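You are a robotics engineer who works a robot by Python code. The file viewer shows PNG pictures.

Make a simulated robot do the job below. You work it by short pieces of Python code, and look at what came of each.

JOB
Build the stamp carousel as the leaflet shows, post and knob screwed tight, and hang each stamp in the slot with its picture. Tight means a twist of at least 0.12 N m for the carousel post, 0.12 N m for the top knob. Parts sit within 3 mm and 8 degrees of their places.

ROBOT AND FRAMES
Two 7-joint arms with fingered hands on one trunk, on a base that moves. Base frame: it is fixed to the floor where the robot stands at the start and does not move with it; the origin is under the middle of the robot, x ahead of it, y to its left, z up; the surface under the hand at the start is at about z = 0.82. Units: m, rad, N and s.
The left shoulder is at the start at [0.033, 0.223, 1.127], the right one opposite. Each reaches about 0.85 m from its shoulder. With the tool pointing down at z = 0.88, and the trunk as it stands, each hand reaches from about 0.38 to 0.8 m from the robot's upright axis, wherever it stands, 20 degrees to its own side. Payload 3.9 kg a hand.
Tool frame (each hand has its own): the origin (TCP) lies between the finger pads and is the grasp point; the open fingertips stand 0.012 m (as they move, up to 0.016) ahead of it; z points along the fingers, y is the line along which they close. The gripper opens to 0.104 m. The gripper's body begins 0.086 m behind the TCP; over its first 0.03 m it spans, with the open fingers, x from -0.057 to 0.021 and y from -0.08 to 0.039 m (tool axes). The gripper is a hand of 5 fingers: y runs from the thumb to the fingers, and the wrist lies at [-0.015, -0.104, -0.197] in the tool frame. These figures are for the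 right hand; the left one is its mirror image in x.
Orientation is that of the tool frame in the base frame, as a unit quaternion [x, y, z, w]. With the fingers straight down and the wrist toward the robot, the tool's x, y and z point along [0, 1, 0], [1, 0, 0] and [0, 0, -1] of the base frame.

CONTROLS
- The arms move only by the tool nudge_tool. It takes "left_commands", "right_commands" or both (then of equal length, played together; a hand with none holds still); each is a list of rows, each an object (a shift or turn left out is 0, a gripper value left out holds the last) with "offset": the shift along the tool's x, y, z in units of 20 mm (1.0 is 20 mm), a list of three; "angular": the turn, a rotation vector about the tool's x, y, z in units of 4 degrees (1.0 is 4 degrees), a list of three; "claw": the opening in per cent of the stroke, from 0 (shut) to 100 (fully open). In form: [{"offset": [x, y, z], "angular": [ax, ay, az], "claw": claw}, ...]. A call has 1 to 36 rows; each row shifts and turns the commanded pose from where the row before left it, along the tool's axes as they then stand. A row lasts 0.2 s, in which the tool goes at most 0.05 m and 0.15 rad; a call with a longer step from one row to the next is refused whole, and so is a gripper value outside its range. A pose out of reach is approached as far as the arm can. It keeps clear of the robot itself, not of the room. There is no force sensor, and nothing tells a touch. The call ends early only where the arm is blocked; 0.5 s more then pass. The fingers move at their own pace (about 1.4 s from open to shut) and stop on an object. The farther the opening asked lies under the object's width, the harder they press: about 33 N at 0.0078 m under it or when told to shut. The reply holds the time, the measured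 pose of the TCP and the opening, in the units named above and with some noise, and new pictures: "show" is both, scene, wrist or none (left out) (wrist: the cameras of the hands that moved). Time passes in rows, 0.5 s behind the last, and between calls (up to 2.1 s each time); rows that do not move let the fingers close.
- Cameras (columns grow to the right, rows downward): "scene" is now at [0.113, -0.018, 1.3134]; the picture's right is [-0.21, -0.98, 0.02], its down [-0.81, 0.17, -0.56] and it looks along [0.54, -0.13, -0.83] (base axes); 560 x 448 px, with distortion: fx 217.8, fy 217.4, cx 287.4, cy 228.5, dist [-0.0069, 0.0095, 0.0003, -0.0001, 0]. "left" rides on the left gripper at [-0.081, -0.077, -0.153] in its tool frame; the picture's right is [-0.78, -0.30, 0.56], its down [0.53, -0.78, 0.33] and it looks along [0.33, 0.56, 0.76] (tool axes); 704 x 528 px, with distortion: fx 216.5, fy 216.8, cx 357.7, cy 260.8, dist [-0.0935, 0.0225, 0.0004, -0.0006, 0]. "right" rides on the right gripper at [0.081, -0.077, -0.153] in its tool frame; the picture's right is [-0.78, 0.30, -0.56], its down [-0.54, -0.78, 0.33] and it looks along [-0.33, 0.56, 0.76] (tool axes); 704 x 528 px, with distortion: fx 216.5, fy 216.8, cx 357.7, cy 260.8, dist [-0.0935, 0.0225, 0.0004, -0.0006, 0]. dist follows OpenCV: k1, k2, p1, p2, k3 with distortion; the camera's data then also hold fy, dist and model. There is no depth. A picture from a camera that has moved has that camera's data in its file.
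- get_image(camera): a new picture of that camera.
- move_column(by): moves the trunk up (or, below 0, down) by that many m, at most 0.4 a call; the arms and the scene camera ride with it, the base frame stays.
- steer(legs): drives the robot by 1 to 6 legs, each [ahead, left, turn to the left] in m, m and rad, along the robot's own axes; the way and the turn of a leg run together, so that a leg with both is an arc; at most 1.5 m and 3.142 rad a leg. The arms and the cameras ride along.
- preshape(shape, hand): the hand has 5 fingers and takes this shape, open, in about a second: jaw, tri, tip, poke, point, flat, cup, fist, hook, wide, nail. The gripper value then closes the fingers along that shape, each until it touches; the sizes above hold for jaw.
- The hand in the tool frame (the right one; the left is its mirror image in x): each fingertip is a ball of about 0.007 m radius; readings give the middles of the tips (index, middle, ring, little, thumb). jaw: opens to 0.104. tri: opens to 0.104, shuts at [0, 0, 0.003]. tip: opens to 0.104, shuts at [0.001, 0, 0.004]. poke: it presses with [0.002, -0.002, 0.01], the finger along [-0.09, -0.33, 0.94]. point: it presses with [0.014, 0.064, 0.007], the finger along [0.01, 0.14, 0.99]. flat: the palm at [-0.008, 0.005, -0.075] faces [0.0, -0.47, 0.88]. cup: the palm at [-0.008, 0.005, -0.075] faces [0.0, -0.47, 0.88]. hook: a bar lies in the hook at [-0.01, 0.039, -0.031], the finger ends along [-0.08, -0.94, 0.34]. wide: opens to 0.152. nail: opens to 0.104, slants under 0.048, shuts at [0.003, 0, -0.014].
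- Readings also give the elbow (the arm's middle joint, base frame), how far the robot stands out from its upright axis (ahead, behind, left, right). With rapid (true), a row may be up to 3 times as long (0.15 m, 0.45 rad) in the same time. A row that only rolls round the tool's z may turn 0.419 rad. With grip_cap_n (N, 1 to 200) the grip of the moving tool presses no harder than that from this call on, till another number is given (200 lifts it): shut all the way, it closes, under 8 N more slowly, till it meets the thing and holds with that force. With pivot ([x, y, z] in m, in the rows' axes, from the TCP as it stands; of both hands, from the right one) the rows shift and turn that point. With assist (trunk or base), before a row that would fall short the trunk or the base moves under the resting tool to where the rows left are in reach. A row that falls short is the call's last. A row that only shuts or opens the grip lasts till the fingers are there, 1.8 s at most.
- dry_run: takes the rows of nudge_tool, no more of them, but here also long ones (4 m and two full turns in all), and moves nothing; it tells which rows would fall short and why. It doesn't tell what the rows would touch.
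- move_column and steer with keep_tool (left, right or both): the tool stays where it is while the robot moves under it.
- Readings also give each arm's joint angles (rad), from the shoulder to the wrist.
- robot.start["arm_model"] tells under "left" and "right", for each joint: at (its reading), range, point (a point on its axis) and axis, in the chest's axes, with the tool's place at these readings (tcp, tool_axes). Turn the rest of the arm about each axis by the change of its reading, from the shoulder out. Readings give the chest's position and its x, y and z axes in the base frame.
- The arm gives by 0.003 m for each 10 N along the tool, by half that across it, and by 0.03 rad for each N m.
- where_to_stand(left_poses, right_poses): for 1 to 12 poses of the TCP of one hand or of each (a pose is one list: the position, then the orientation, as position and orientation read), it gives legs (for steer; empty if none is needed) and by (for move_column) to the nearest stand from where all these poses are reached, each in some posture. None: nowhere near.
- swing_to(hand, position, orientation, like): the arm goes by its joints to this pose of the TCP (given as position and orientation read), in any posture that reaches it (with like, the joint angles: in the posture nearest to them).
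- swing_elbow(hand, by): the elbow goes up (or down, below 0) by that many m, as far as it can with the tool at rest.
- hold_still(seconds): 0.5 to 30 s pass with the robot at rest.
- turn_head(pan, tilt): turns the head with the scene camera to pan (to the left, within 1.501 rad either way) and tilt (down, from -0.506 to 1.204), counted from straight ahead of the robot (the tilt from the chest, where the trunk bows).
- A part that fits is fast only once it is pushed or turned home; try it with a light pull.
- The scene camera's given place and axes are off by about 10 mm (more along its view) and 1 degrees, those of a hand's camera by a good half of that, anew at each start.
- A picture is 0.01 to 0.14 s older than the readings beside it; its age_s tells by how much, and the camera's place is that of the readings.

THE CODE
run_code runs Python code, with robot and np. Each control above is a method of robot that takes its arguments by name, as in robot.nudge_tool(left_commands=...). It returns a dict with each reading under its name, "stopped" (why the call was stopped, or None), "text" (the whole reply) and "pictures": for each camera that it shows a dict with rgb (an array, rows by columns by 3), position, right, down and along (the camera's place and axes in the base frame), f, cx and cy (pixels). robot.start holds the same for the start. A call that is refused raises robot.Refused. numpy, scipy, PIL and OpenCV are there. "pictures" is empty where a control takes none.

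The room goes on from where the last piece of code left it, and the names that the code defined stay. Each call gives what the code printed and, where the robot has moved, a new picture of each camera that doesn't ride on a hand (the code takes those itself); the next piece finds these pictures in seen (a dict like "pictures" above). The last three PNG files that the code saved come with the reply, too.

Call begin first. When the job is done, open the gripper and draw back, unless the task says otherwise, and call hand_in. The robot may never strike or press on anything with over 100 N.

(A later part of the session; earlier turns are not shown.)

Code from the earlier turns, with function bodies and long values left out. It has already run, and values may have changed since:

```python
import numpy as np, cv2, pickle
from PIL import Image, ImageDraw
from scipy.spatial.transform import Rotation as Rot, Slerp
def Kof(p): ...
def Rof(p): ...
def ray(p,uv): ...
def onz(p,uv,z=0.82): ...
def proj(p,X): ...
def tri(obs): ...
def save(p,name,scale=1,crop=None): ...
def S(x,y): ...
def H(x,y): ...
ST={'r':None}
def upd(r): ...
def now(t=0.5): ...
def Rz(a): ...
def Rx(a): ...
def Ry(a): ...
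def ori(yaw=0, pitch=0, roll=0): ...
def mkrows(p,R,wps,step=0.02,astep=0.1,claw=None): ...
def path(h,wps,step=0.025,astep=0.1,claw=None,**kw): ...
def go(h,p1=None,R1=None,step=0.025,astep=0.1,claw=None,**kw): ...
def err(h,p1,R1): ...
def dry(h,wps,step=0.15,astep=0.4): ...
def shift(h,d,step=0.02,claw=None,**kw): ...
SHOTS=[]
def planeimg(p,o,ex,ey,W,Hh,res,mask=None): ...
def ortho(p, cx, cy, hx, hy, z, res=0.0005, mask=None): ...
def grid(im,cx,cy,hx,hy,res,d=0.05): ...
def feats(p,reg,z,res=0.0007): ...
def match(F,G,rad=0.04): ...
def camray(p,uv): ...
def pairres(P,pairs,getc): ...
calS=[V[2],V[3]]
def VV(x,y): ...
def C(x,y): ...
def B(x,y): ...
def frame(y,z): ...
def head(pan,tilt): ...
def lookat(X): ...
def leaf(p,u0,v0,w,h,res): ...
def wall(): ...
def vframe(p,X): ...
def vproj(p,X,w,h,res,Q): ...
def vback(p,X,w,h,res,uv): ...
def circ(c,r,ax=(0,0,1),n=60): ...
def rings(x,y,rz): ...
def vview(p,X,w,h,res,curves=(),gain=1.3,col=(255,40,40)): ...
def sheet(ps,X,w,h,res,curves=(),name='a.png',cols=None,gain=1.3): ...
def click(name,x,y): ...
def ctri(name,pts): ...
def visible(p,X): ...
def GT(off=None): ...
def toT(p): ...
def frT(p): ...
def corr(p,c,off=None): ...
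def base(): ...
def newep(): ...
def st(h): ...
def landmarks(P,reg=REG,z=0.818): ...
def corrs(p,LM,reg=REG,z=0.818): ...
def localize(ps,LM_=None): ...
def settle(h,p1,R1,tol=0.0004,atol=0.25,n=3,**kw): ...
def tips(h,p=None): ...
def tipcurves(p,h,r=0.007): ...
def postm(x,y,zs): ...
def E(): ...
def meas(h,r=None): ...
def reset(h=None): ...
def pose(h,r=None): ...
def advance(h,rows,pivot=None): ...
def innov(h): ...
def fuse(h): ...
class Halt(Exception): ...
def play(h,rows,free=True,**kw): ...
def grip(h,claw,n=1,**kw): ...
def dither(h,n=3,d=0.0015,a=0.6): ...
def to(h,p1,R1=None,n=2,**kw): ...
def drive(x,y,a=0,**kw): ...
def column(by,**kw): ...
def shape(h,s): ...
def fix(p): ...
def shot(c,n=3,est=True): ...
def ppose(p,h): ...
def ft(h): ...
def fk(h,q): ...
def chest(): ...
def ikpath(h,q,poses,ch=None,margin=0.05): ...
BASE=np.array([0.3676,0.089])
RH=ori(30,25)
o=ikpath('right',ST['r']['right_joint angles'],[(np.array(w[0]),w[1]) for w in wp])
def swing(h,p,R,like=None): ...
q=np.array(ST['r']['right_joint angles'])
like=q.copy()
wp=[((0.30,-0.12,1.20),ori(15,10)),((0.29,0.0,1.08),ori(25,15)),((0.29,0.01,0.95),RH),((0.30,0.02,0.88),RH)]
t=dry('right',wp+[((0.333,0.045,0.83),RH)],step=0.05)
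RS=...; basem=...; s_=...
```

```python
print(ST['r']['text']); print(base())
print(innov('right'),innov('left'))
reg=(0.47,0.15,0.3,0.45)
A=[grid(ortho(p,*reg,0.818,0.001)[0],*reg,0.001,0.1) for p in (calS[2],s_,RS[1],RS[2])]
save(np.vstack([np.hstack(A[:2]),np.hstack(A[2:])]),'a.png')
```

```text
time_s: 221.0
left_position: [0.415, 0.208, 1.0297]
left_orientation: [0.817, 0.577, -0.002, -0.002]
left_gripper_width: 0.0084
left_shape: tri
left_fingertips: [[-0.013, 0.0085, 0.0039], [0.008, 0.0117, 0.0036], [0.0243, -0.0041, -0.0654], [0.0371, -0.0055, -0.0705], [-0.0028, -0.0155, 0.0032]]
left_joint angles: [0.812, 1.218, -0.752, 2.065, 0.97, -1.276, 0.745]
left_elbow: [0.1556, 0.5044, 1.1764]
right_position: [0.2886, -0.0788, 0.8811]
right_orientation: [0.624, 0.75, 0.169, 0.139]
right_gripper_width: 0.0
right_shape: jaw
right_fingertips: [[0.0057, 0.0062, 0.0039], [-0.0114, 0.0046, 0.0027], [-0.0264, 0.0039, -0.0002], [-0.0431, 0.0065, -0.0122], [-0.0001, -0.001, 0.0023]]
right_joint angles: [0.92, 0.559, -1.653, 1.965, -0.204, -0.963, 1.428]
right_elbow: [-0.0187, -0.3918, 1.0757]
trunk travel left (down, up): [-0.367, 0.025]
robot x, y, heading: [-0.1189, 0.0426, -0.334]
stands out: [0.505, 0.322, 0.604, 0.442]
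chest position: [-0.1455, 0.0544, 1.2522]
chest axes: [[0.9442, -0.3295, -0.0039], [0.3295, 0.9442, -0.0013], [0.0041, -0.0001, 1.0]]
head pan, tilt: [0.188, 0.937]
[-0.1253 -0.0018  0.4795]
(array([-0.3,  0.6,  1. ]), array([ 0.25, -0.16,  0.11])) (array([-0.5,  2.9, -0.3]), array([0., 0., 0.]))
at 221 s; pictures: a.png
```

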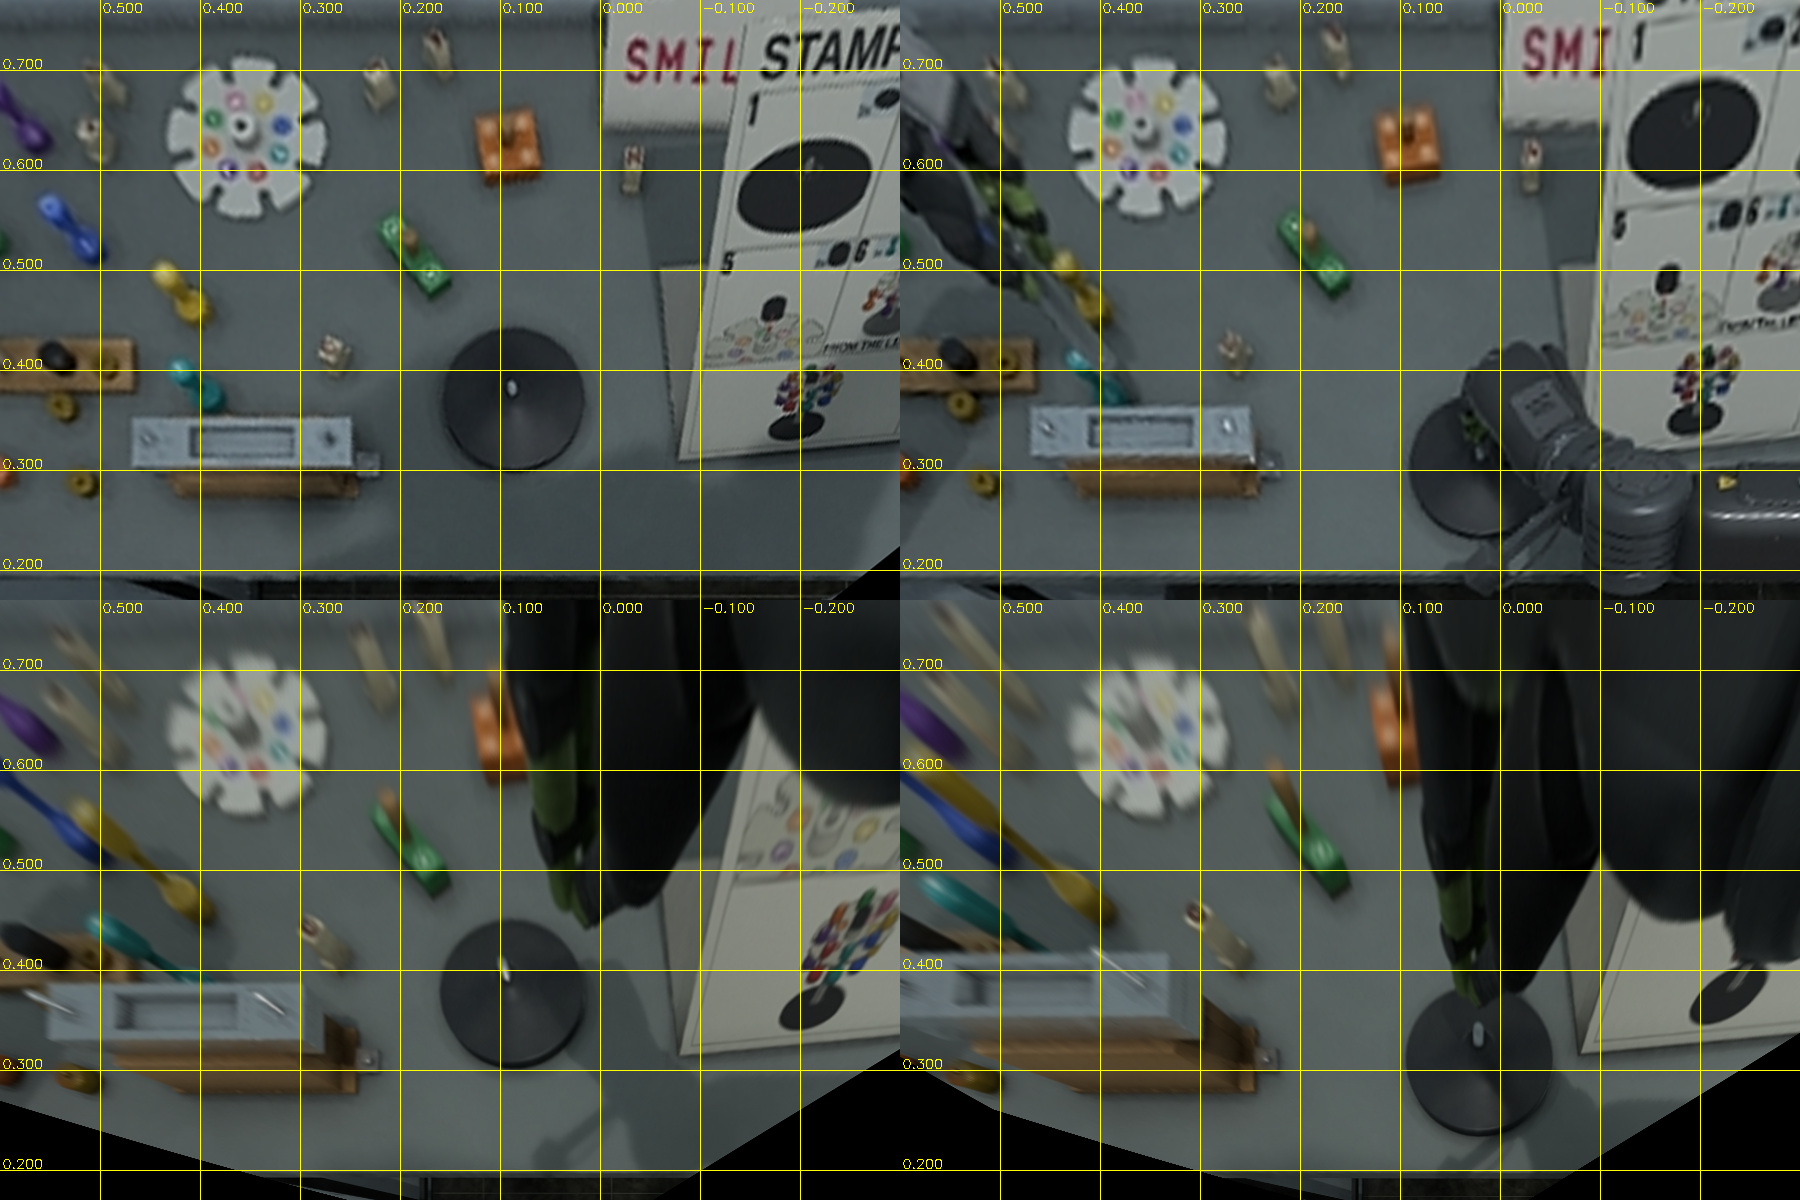

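```python
now(1.0); ft('left'); ft('right')
a=shot('left'); b=shot('right')
save(a,'a.png',1.5); save(b,'b.png',1.5)
pl,Rl=pose('left')
sheet([SHOTS[53]],ppose(SHOTS[53],'left')[0]+[0,0,-0.02],0.09,0.12,0.00015,name='t1.png')
sheet([a],pl+[0,0,-0.02],0.09,0.12,0.00015,name='t2.png')
save(np.hstack([np.array(Image.open('t1.png')),np.array(Image.open('t2.png'))]),'c.png')
for p in RS: print(p['rd']['time_s'],p['rd']['left_fingertips'],p['rd']['left_position'],p['rd']['right_position'])
```

```text
0.0094 [[-8.6, 12.1, 3.4], [9.2, 12.2, 2.7], [-4.3, -14.8, 3.5]] (array([-0.5,  2.9, -0.3]), array([0., 0., 0.]))
0.0 [[5.7, 6.2, 3.9], [-11.4, 4.6, 2.7], [-0.1, -1.0, 2.3]] (array([-0.3,  0.5,  1. ]), array([ 0.25, -0.16,  0.11]))
212.1 [[-0.0103, 0.01, 0.0041], [0.0098, 0.0121, 0.0029], [0.0243, -0.0041, -0.0654], [0.0371, -0.0055, -0.0705], [0.0011, -0.0142, 0.0029]] [0.4152, 0.2079, 1.0296] [0.2733, -0.0942, 1.0807]
216.4 [[-0.0129, 0.0082, 0.0033], [0.0076, 0.0122, 0.004], [0.0243, -0.0041, -0.0654], [0.0371, -0.0055, -0.0705], [-0.0012, -0.0156, 0.0032]] [0.4151, 0.2082, 1.0296] [0.2763, -0.0843, 0.9509]
219.7 [[-0.013, 0.0085, 0.0039], [0.0081, 0.011, 0.0041], [0.0243, -0.0041, -0.0654], [0.0371, -0.0055, -0.0705], [-0.0028, -0.0155, 0.0032]] [0.415, 0.208, 1.0297] [0.2887, -0.079, 0.8811]
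at 222 s; pictures: scene, t1.png, t2.png, c.png
```

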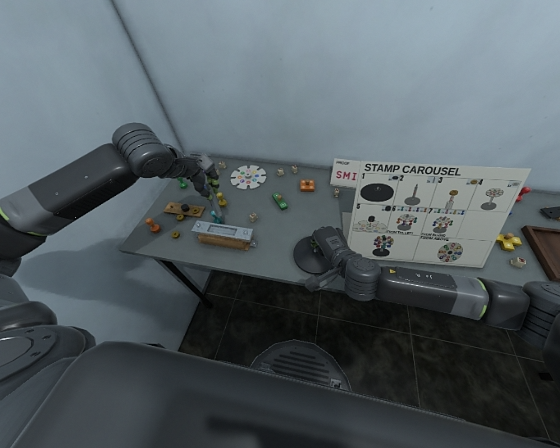

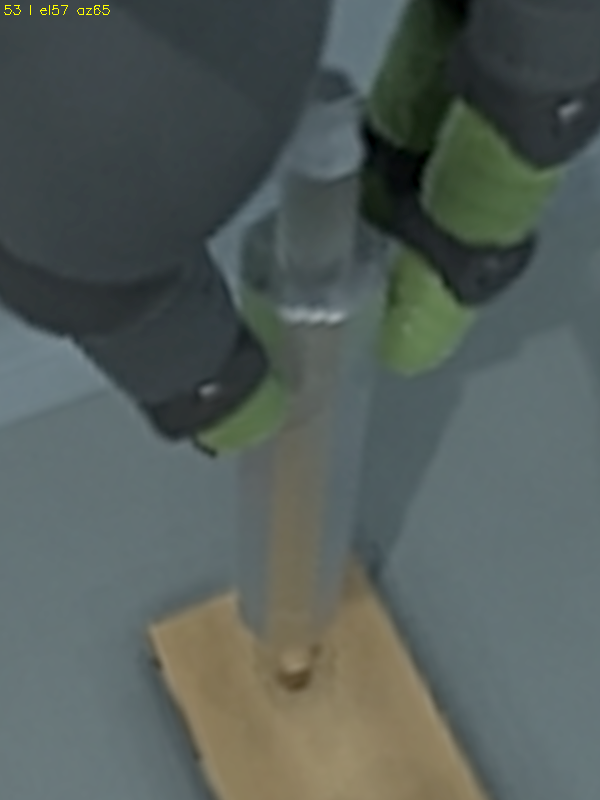

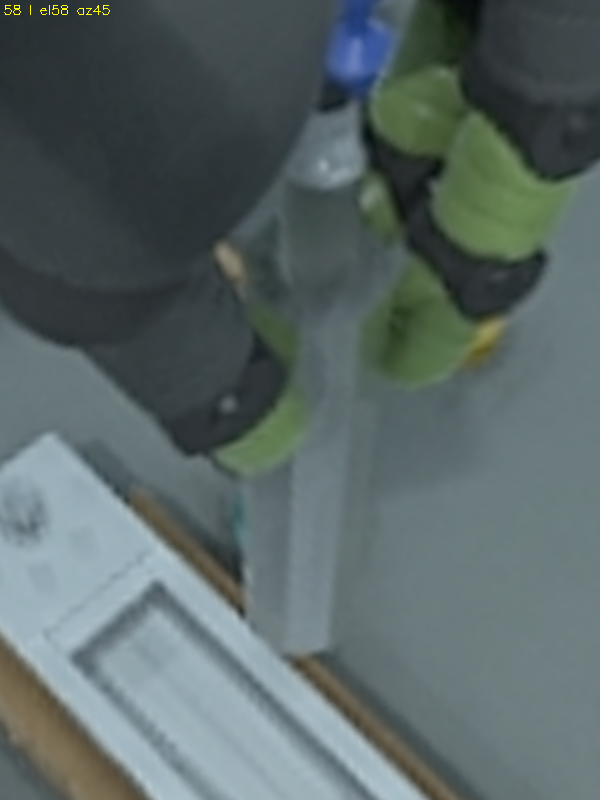

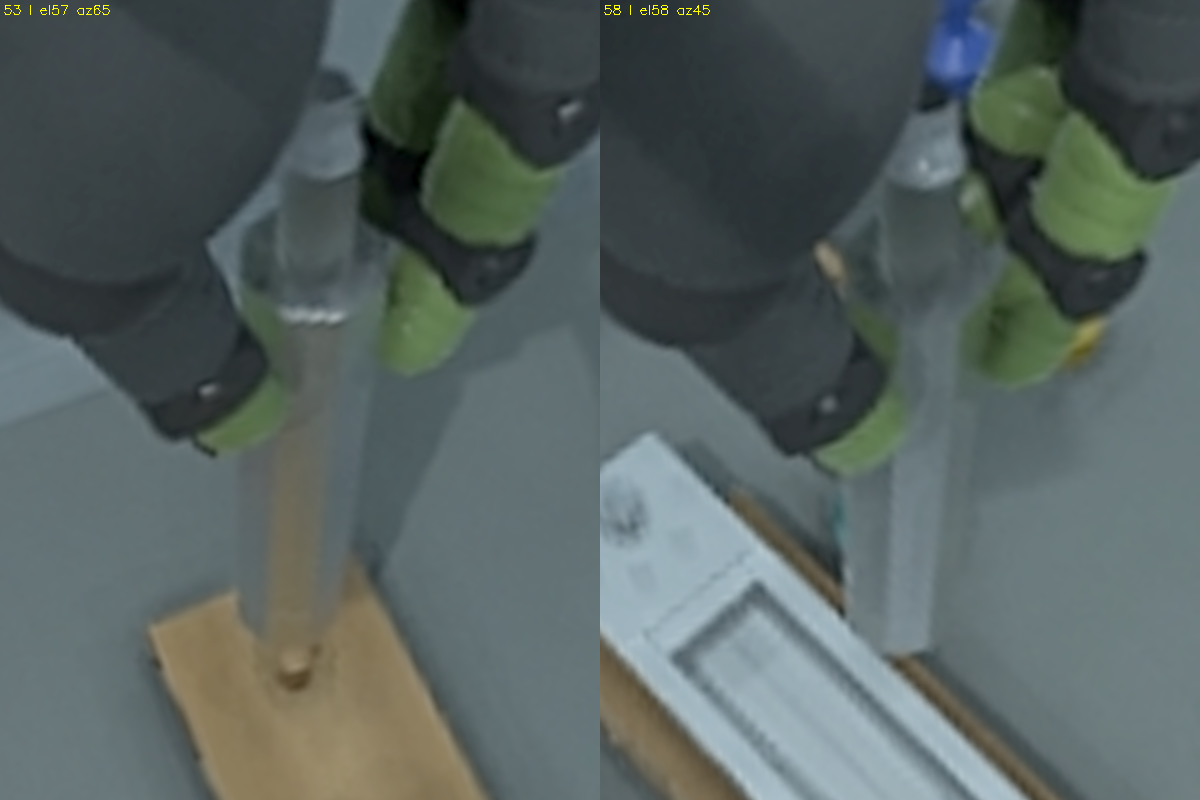

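```python
grip('left',0,grip_cap_n=10); ft('left')
go('right',(0.27,0.0,0.90),RH); to('right',(0.245,-0.015,0.865),RH,n=1); b1=shot('right')
reset('left')
BASE=np.array([0.305,0.02])
go('left',(0.32,0.15,1.03),ori(20)); to('left',np.r_[BASE,0.985],ori(40),n=3); ft('left'); st('left')
a=shot('left'); b=shot('right'); lookat(np.r_[BASE,0.85]); s_=shot('scene')
sheet([a,b,RS[2],s_],np.r_[BASE,0.89],0.07,0.19,0.00018,basem(*BASE)+postm(*BASE,0.995),gain=1.6)
```

```text
0.01 [[-8.5, 11.4, 5.2], [9.4, 13.0, 3.6], [0.6, -15.7, 3.2]] (array([ 0.7, -0.1,  0.4]), array([0., 0., 0.]))
0.0102 [[-8.5, 11.0, 4.6], [9.4, 13.0, 3.6], [0.4, -16.1, 2.7]] (array([-0.1,  0. ,  1. ]), array([-0.2 , -0.3 , -0.02]))
left p [0.305 0.02  0.985] y [0.766  0.6428 0.    ] z [-0.  0. -1.] w 0.0102 
  q [1.515, 0.182, -1.733, 1.794, 0.99, -1.854, 2.286] elbow [0.2068 0.2625 1.2314]
at 241 s; pictures: scene, a.png
```

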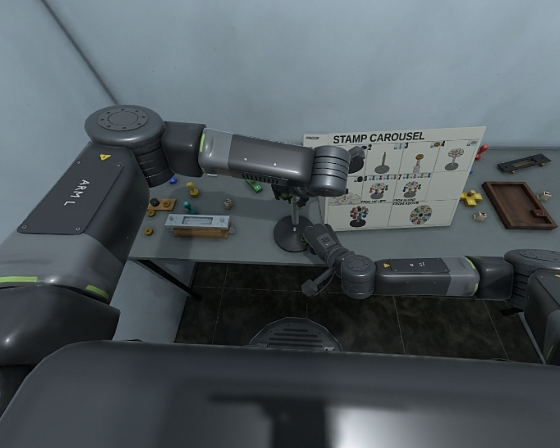

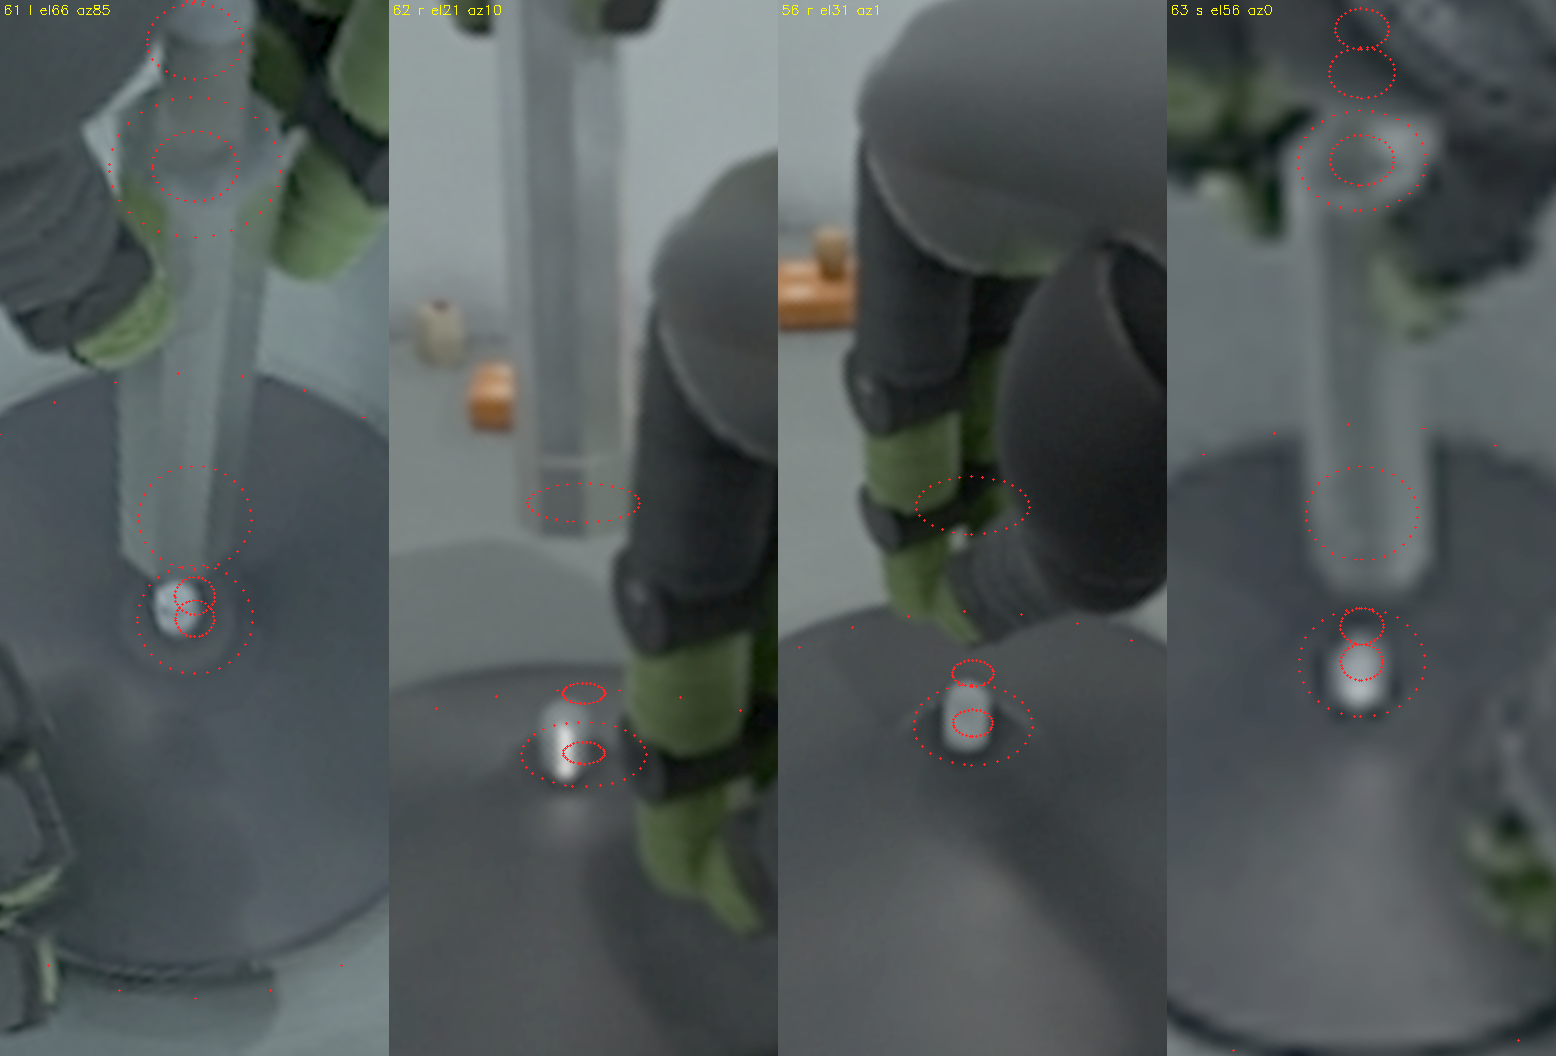

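```python
def align(a,b):
    a=np.array(a,float)/np.linalg.norm(a); b=np.array(b,float)/np.linalg.norm(b); v=np.cross(a,b); s=np.linalg.norm(v)
    return np.eye(3) if s<1e-9 else Rot.from_rotvec(v/s*np.arctan2(s,a@b)).as_matrix()
def rotabout(h,Q,c,d=(0,0,0)):
    p,R=pose(h); return np.array(c)+Q@(p-c)+np.array(d),Q@R
shift('right',(0,-0.014,0))
p1,R1=rotabout('left',align((0.040,0.025,1),(0,0,1)),np.array([0.302,0.020,0.892]),(-0.0008,0.002,-0.028))
go('left',p1,R1,step=0.01,free=False); ft('left')
BASE=np.array([0.3012,0.022])
a=shot('left'); b=shot('right'); s_=shot('scene')
sheet([a,b,s_],np.r_[BASE,0.89],0.06,0.14,0.00013,basem(*BASE)+postm(*BASE,0.964),gain=1.6)
```

```text
0.0102 [[-8.5, 11.0, 4.6], [9.4, 13.0, 3.6], [-1.3, -15.9, 3.0]] (array([ 0.7, -0.5,  0.3]), array([-0.11,  0.15, -0.02]))
at 243 s; pictures: scene, a.png
```

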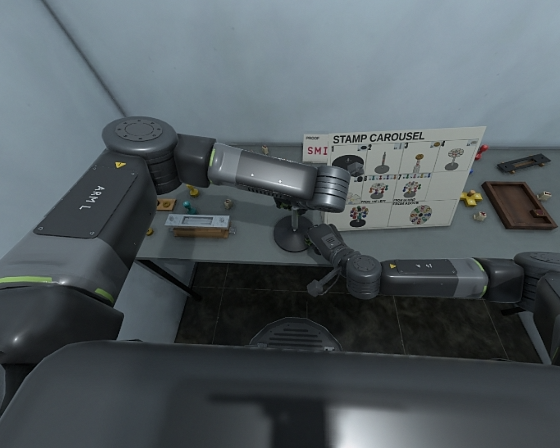

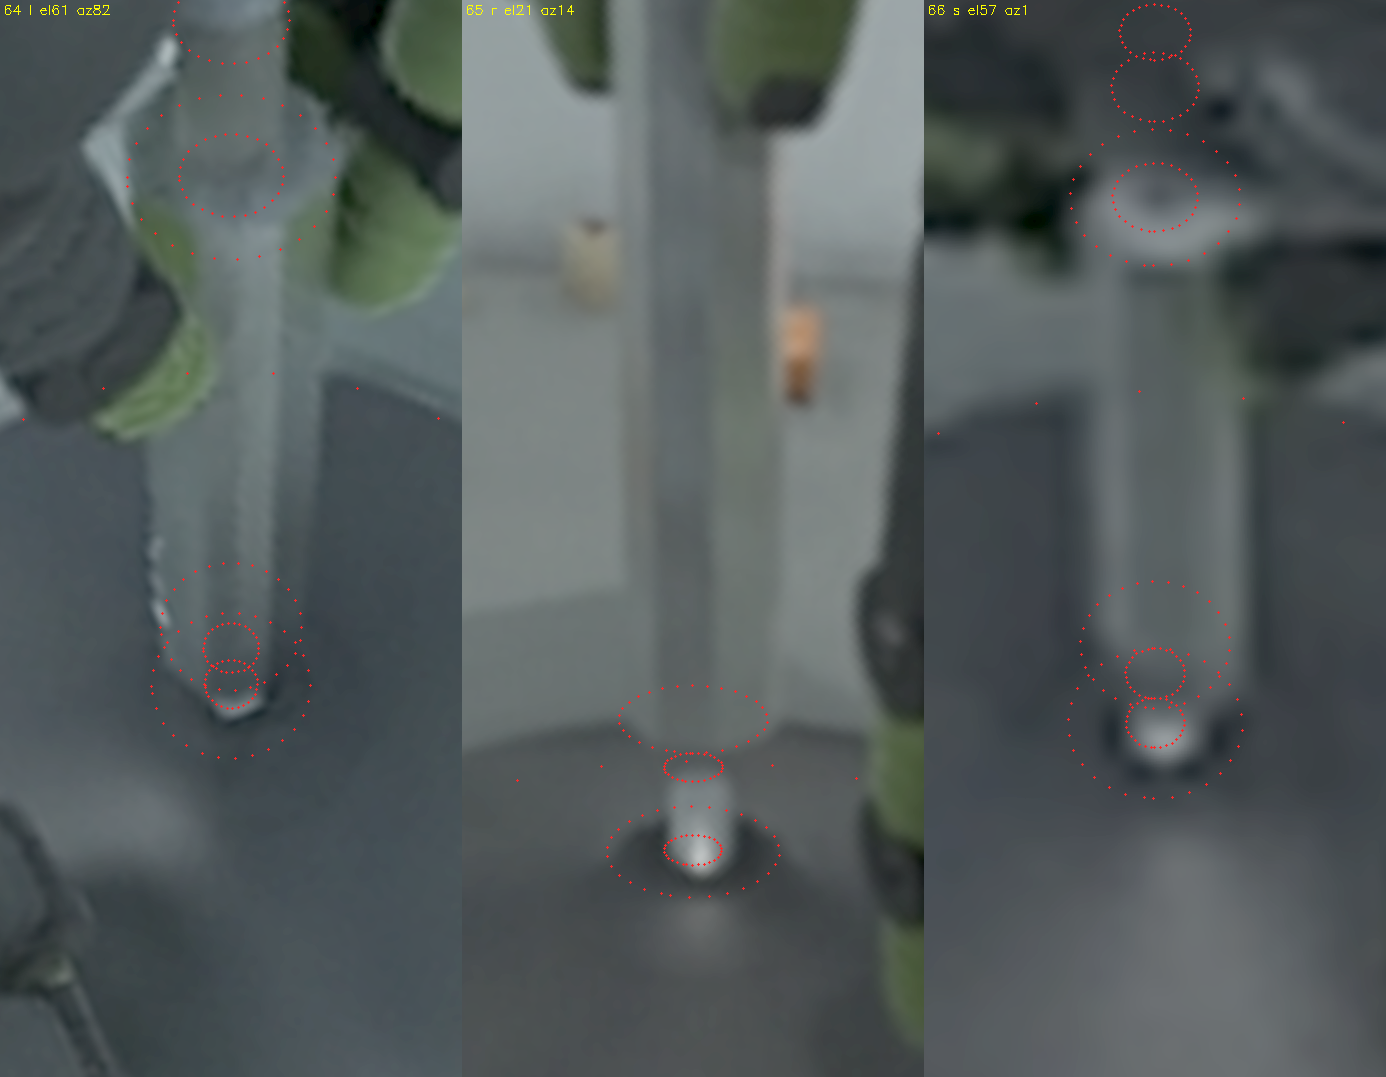

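```python
shift('left',(0.0007,0.0006,0),free=False)
g=[];gl=[]
for dz in (0.006,0.003,0.002,0.002):
    shift('left',(0,0,-dz),step=0.002,free=False); print(pose('left')[0]); ft('left'); g.append(shot('right',2)); gl.append(shot('left',2))
BASE=np.array([0.3019,0.0215])
sheet(g,np.r_[BASE,0.856],0.04,0.05,0.0001,gain=1.6,name='a.png')
sheet(gl,np.r_[BASE,0.90],0.05,0.11,0.00013,gain=1.6,name='b.png')
```

```text
[0.3012 0.0203 0.951 ]
0.0102 [[-8.5, 11.0, 4.6], [9.4, 13.0, 3.6], [-1.3, -15.9, 3.0]] (array([-0.3, -0.1, -0.1]), array([-0.  ,  0.12, -0.02]))
[0.3012 0.0203 0.948 ]
0.0102 [[-8.5, 11.0, 4.6], [9.4, 13.0, 3.6], [-0.1, -15.9, 3.0]] (array([-0. , -0.4,  0.5]), array([-0.  ,  0.12, -0.02]))
[0.3012 0.0203 0.946 ]
0.0102 [[-8.5, 11.0, 4.6], [9.4, 13.0, 3.6], [-0.1, -15.9, 3.0]] (array([ 1.4, -1.5, -0.8]), array([-0.  ,  0.12, -0.02]))
[0.3012 0.0203 0.944 ]
0.0102 [[-8.5, 11.0, 4.6], [9.4, 13.0, 3.6], [-0.1, -15.9, 3.0]] (array([ 0.4, -2.1,  0.3]), array([0.11, 0.09, 0.08]))
at 247 s; pictures: scene, a.png, b.png
```

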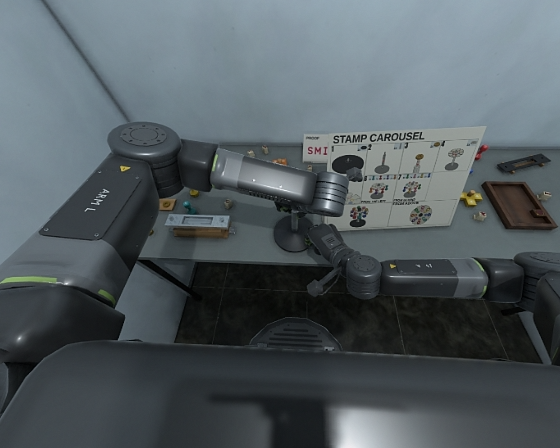

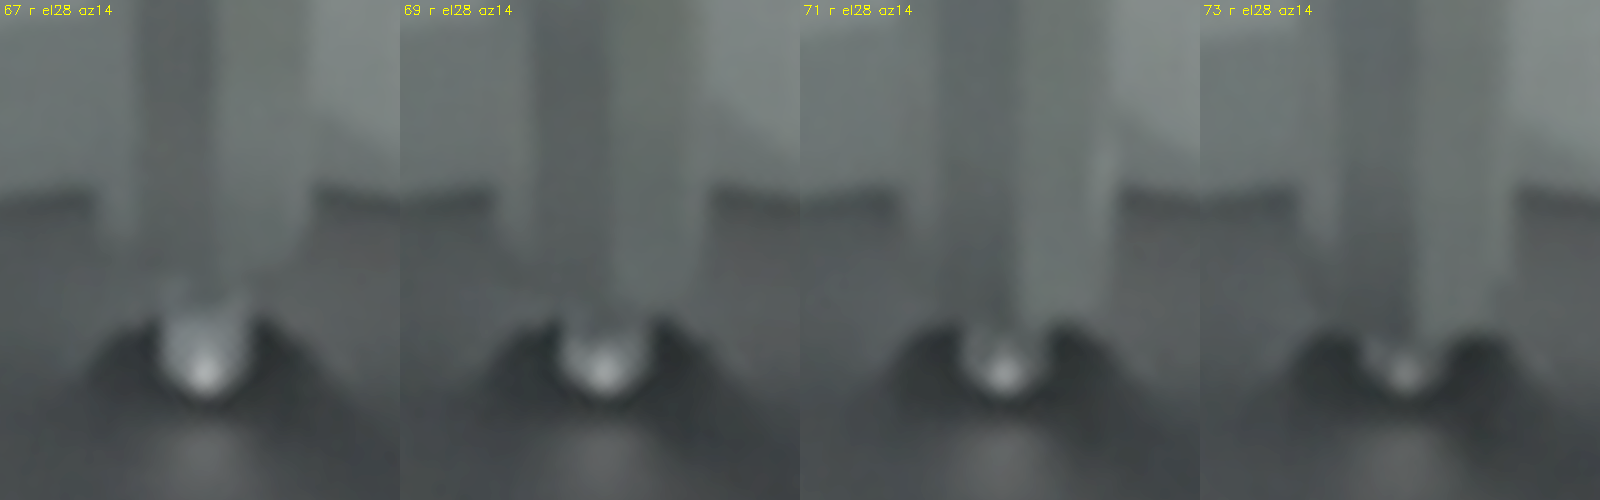

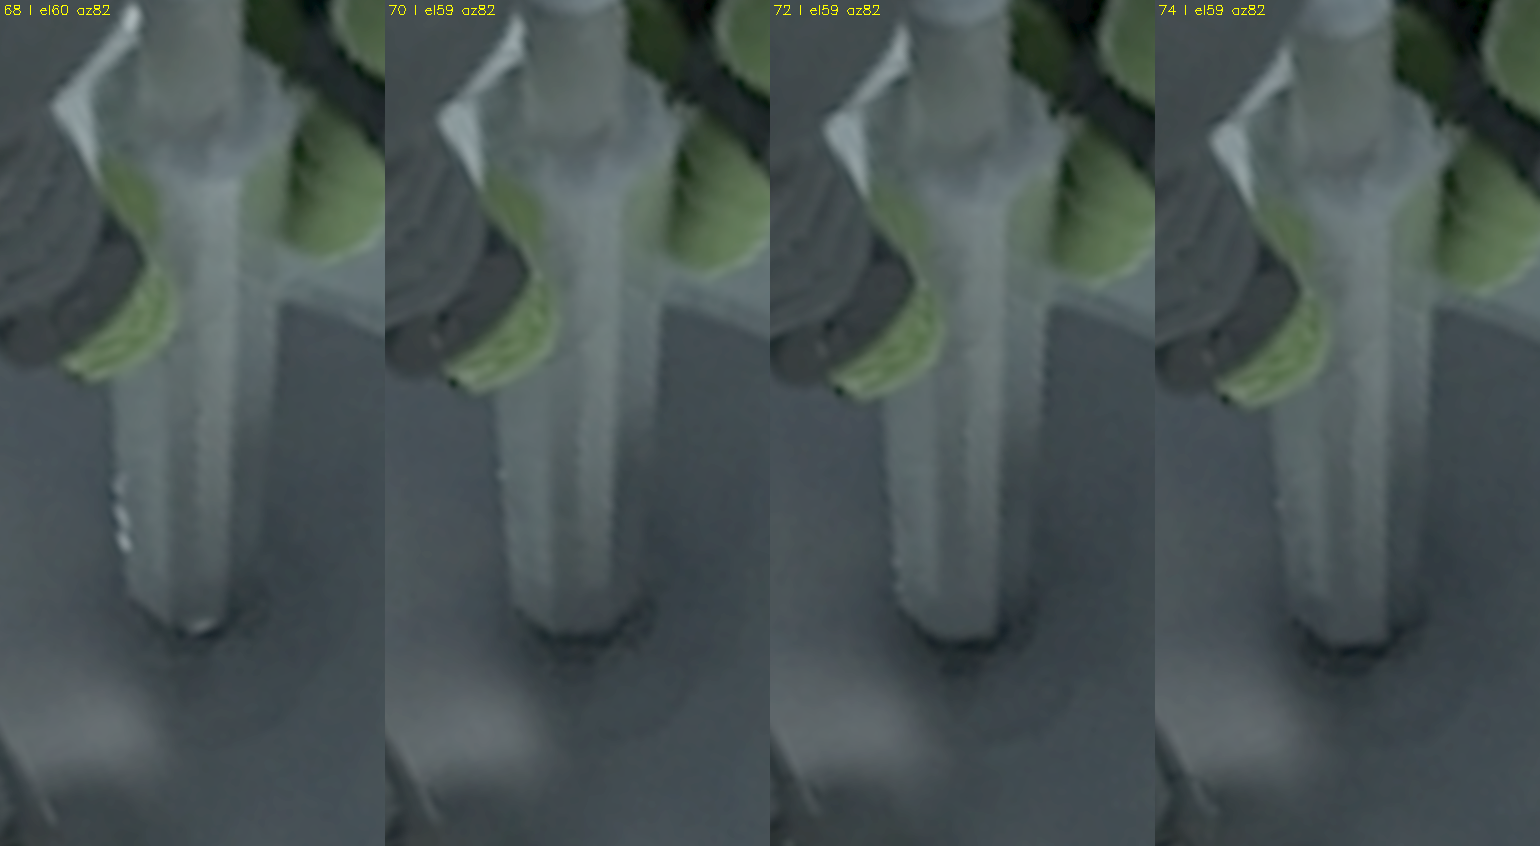

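```python
g=[g[-1]];gl=[gl[-1]]
for dz in (0.0015,0.0015,0.0015):
    shift('left',(0,0,-dz),step=0.002,free=False); print(pose('left')[0]); ft('left'); g.append(shot('right',2)); gl.append(shot('left',2))
sheet(g,np.r_[BASE,0.856],0.04,0.05,0.0001,gain=1.6,name='a.png')
sheet(gl,np.r_[BASE,0.90],0.05,0.11,0.00013,gain=1.6,name='b.png')
```

```text
[0.3012 0.0203 0.9425]
0.0102 [[-8.5, 11.0, 4.6], [9.4, 13.0, 3.6], [-0.1, -15.9, 3.0]] (array([ 0.3, -0.5, -0.4]), array([0.11, 0.09, 0.08]))
[0.3012 0.0203 0.941 ]
0.0101 [[-9.3, 11.2, 4.5], [9.4, 13.0, 3.6], [-0.1, -15.9, 3.0]] (array([ 0.8, -0.2, -0.4]), array([-0.06, -0.1 , -0.02]))
[0.3012 0.0203 0.9395]
0.0101 [[-9.3, 11.2, 4.5], [9.4, 13.0, 3.6], [-0.1, -15.9, 3.0]] (array([ 0.7, -0.2,  1.1]), array([-0.06, -0.1 , -0.02]))
at 249 s; pictures: scene, a.png, b.png
```

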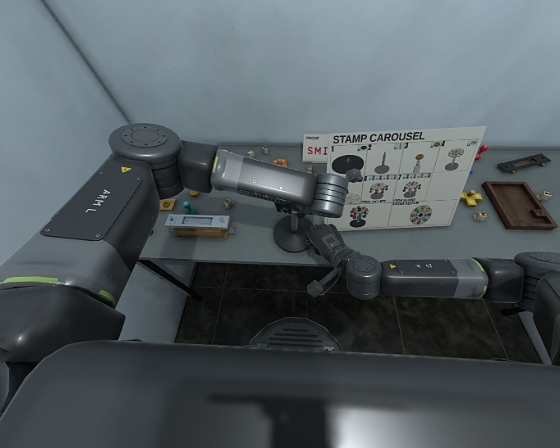

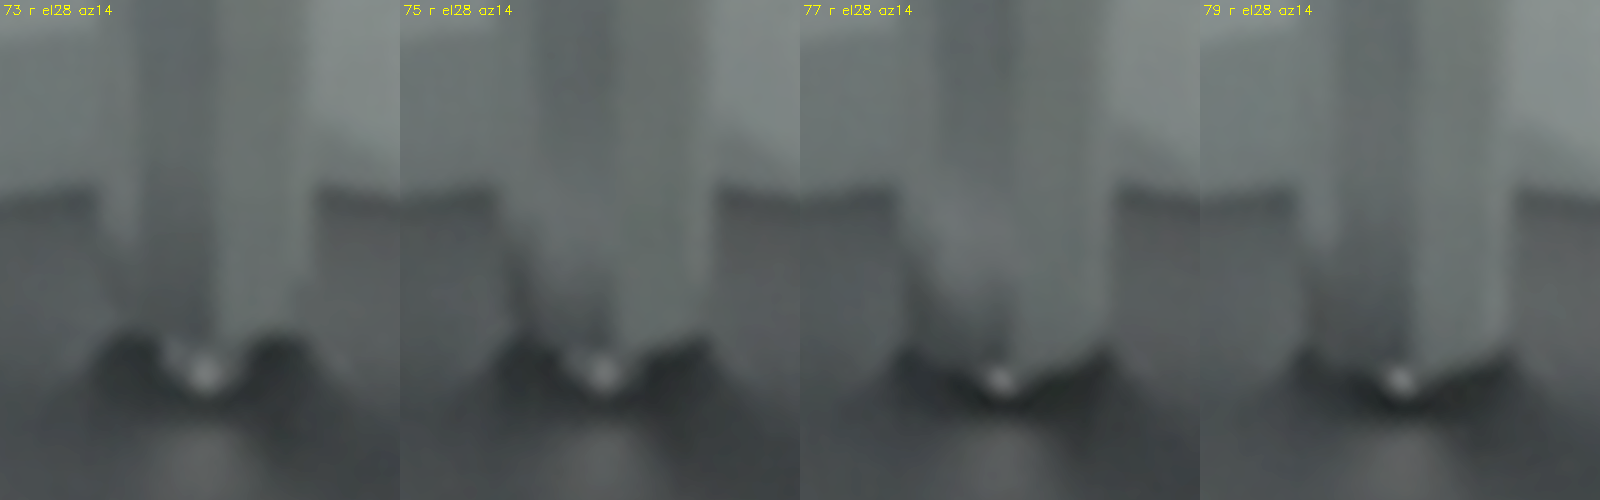

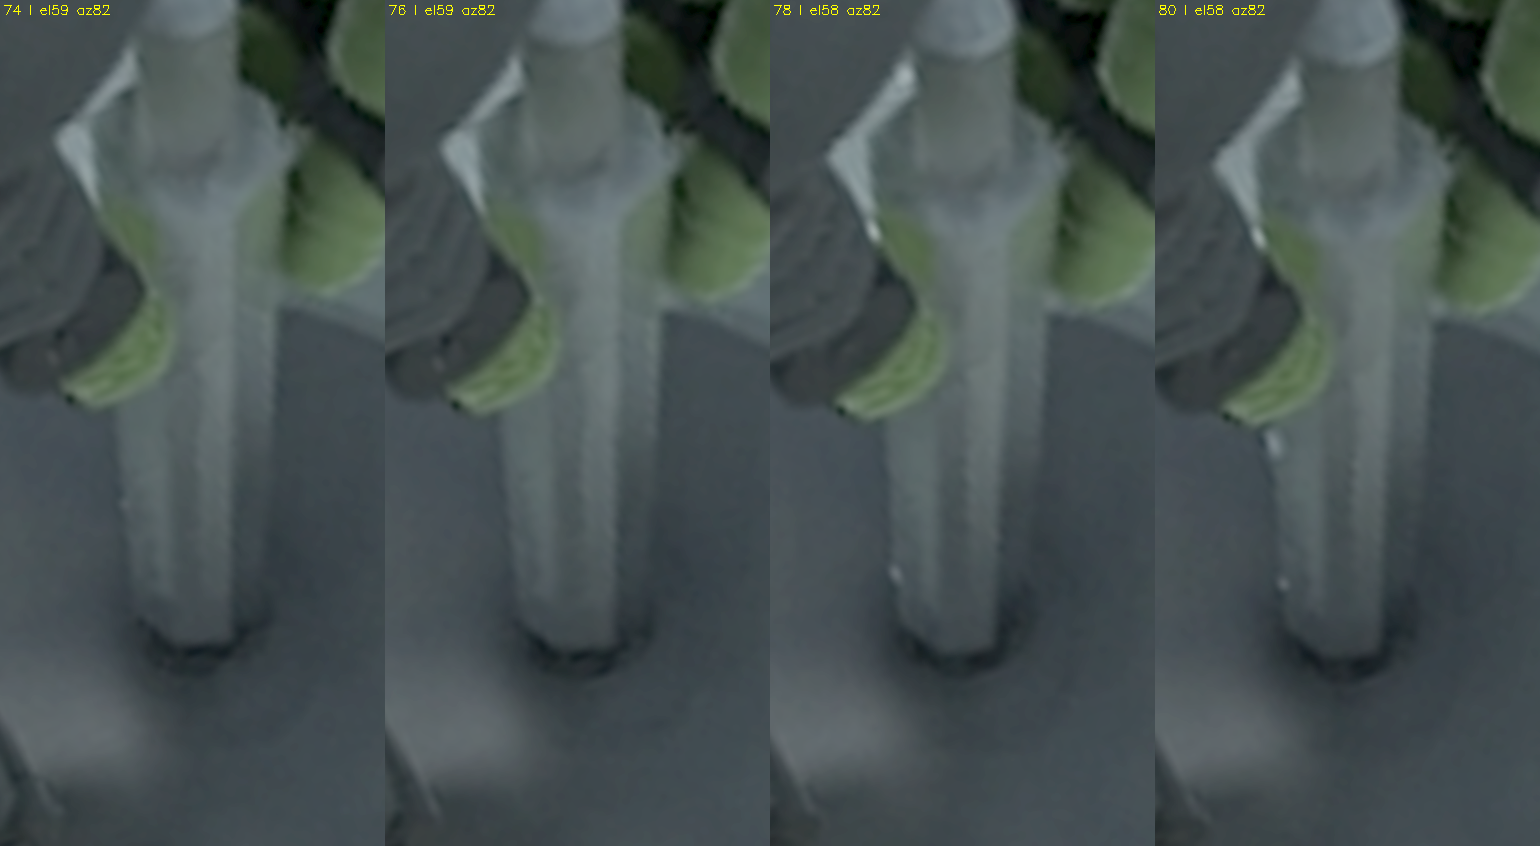

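```python
def twist(h,c,ang,dz=0,n=None,free=False,**kw):
    p,R=pose(h); n=n or max(1,int(np.ceil(abs(ang)/6))); c=np.array([c[0],c[1],0.])
    wps=[(c+Rz(ang*i/n)@(p-c)+np.array([0,0,dz*i/n]),Rz(ang*i/n)@R) for i in range(1,n+1)]
    return path(h,wps,astep=0.14,free=free,**kw)
AX=np.array([0.3020,0.0213])
shift('left',(0,0,-0.001),free=False)
g=[shot('right',2)];gl=[shot('left',2)]
for k in range(3):
    twist('left',AX,-45,-0.0002); ft('left'); g.append(shot('right',2)); gl.append(shot('left',2))
st('left')
sheet(g,np.r_[BASE,0.89],0.05,0.12,0.00013,gain=1.6,name='a.png')
sheet(gl,np.r_[BASE,0.90],0.05,0.11,0.00013,gain=1.6,name='b.png')
```

```text
0.0103 [[-9.3, 11.2, 4.5], [9.4, 13.0, 3.6], [-1.3, -15.1, 3.4]] (array([ 1.8, -2.2,  1.4]), array([ 0.08, -0.29,  0.28]))
0.0104 [[-9.3, 11.2, 4.5], [9.4, 13.0, 3.6], [-0.2, -14.8, 2.6]] (array([-1.1, -2.7,  1.2]), array([-0.04, -0.04, -0.33]))
0.0117 [[-8.0, 11.7, 4.6], [9.3, 13.8, 3.5], [-0.2, -14.8, 2.6]] (array([-1.2, -0.8,  2.4]), array([-0.  ,  0.09, -0.23]))
left p [0.3019 0.0226 0.9379] y [-0.0869 -0.9951  0.0467] z [-0.0106 -0.0459 -0.9989] w 0.0117 
  q [1.52, 0.532, -1.881, 1.593, 2.093, -0.721, -0.927] elbow [0.1731 0.3773 1.2337]
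at 255 s; pictures: scene, a.png, b.png
```

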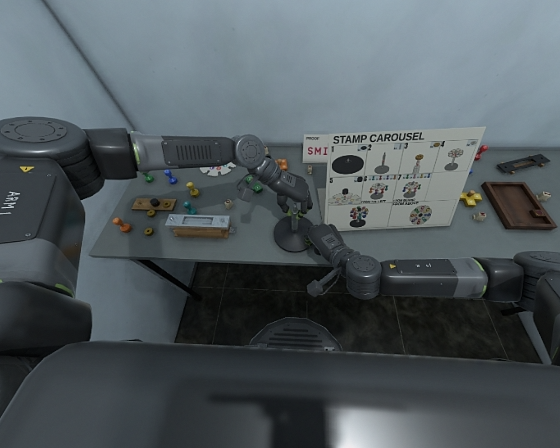

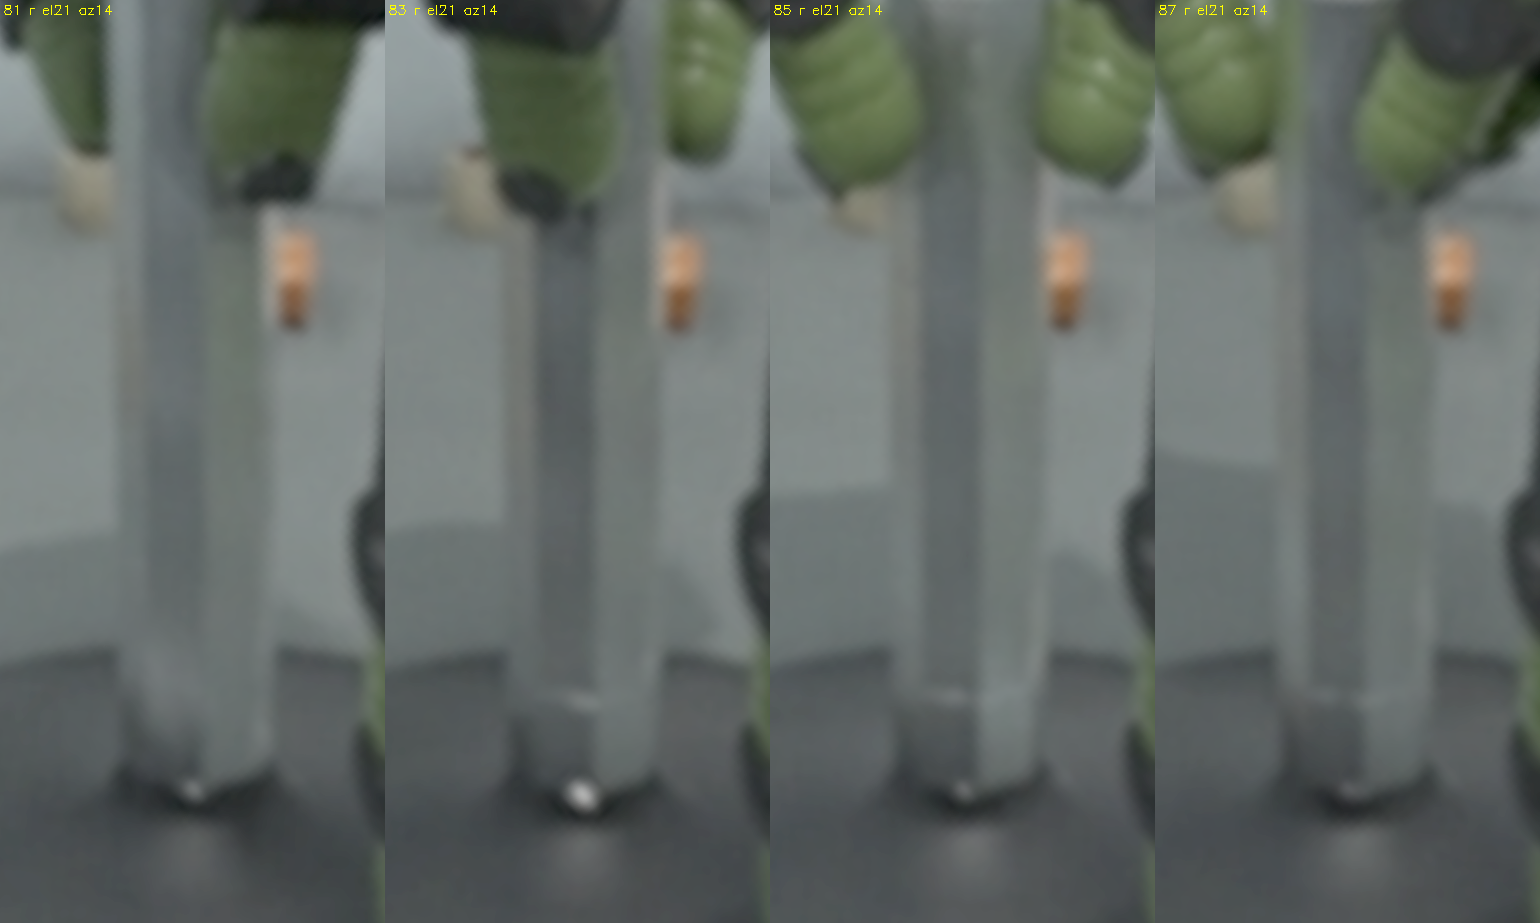

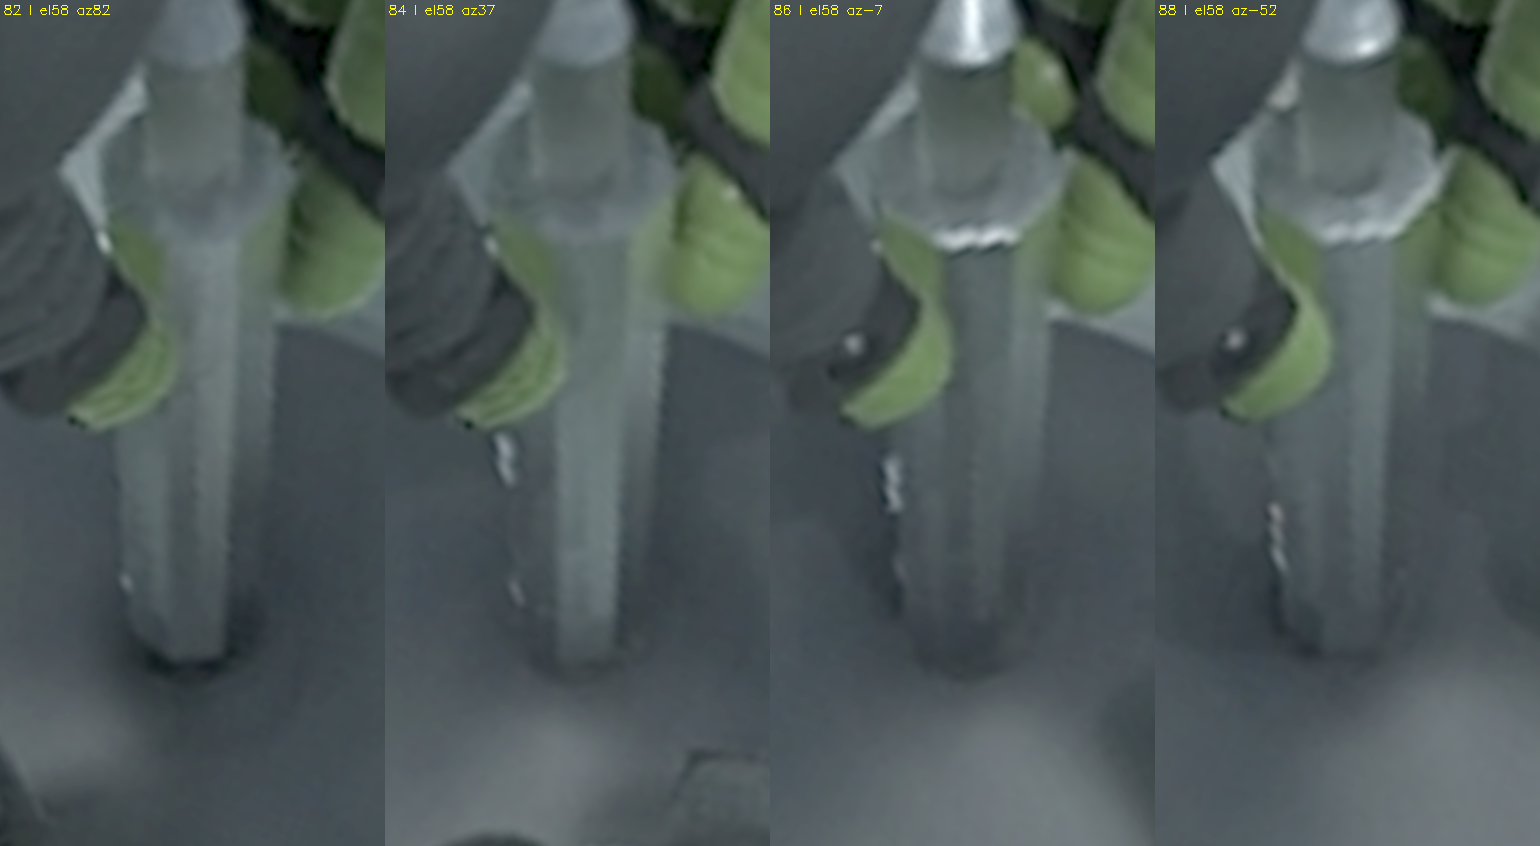

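```python
grip('left',45); ft('left'); g=[shot('right',2)]
go('left',np.r_[AX,0.941],ori(-95)); twist('left',AX,135,free=True); to('left',np.r_[AX,0.939],ori(40),n=2); gl=[shot('left')]
to('right',(0.260,-0.020,0.845),RH,n=2); g.append(shot('right',2))
for z in (0.838,0.836,0.834,0.832,0.830):
    go('right',(0.260,-0.020,z),RH,free=False,step=0.003); print(z,end=' '); ft('right')
g.append(shot('right',2))
sheet(g,np.r_[BASE,0.87],0.1,0.14,0.0002,gain=1.6,name='a.png')
sheet(gl,np.r_[AX,0.92],0.06,0.11,0.00013,postm(*AX,0.948),gain=1.6,name='b.png')
```

```text
0.0466 [[-9.3, 31.1, 3.3], [8.4, 30.0, 3.6], [0.3, -32.2, 3.4]] (array([ 0.2, -1.1,  0.1]), array([0.  , 0.1 , 0.02]))
0.838 0.0 [[5.4, 5.8, 5.0], [-11.4, 4.6, 2.7], [-0.9, 0.6, 1.9]] (array([-0.6, -0.4,  4.7]), array([ 0.25, -0.27, -0.05]))
0.836 0.0 [[5.4, 5.8, 5.0], [-11.4, 4.6, 2.7], [-1.1, 0.0, 0.6]] (array([-1. , -0.4,  6.3]), array([ 0.36, -0.3 , -0.03]))
0.834 0.0 [[5.6, 6.8, 4.9], [-11.2, 6.8, 3.5], [-0.1, 1.3, 1.3]] (array([-1.5, -0.5,  8. ]), array([ 0.12, -0.24,  0.09]))
0.832 0.0 [[5.6, 6.8, 4.9], [-11.2, 6.8, 3.5], [-0.1, 1.3, 1.3]] (array([-1.6, -0.4,  9.8]), array([ 0.22, -0.28,  0.11]))
0.83 0.0 [[5.6, 6.8, 4.9], [-11.2, 6.8, 3.5], [-2.4, 2.2, 1.4]] (array([-2.6, -0.7, 10.6]), array([ 0.28, -0.45,  0.19]))
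at 273 s; pictures: scene, a.png, b.png
```

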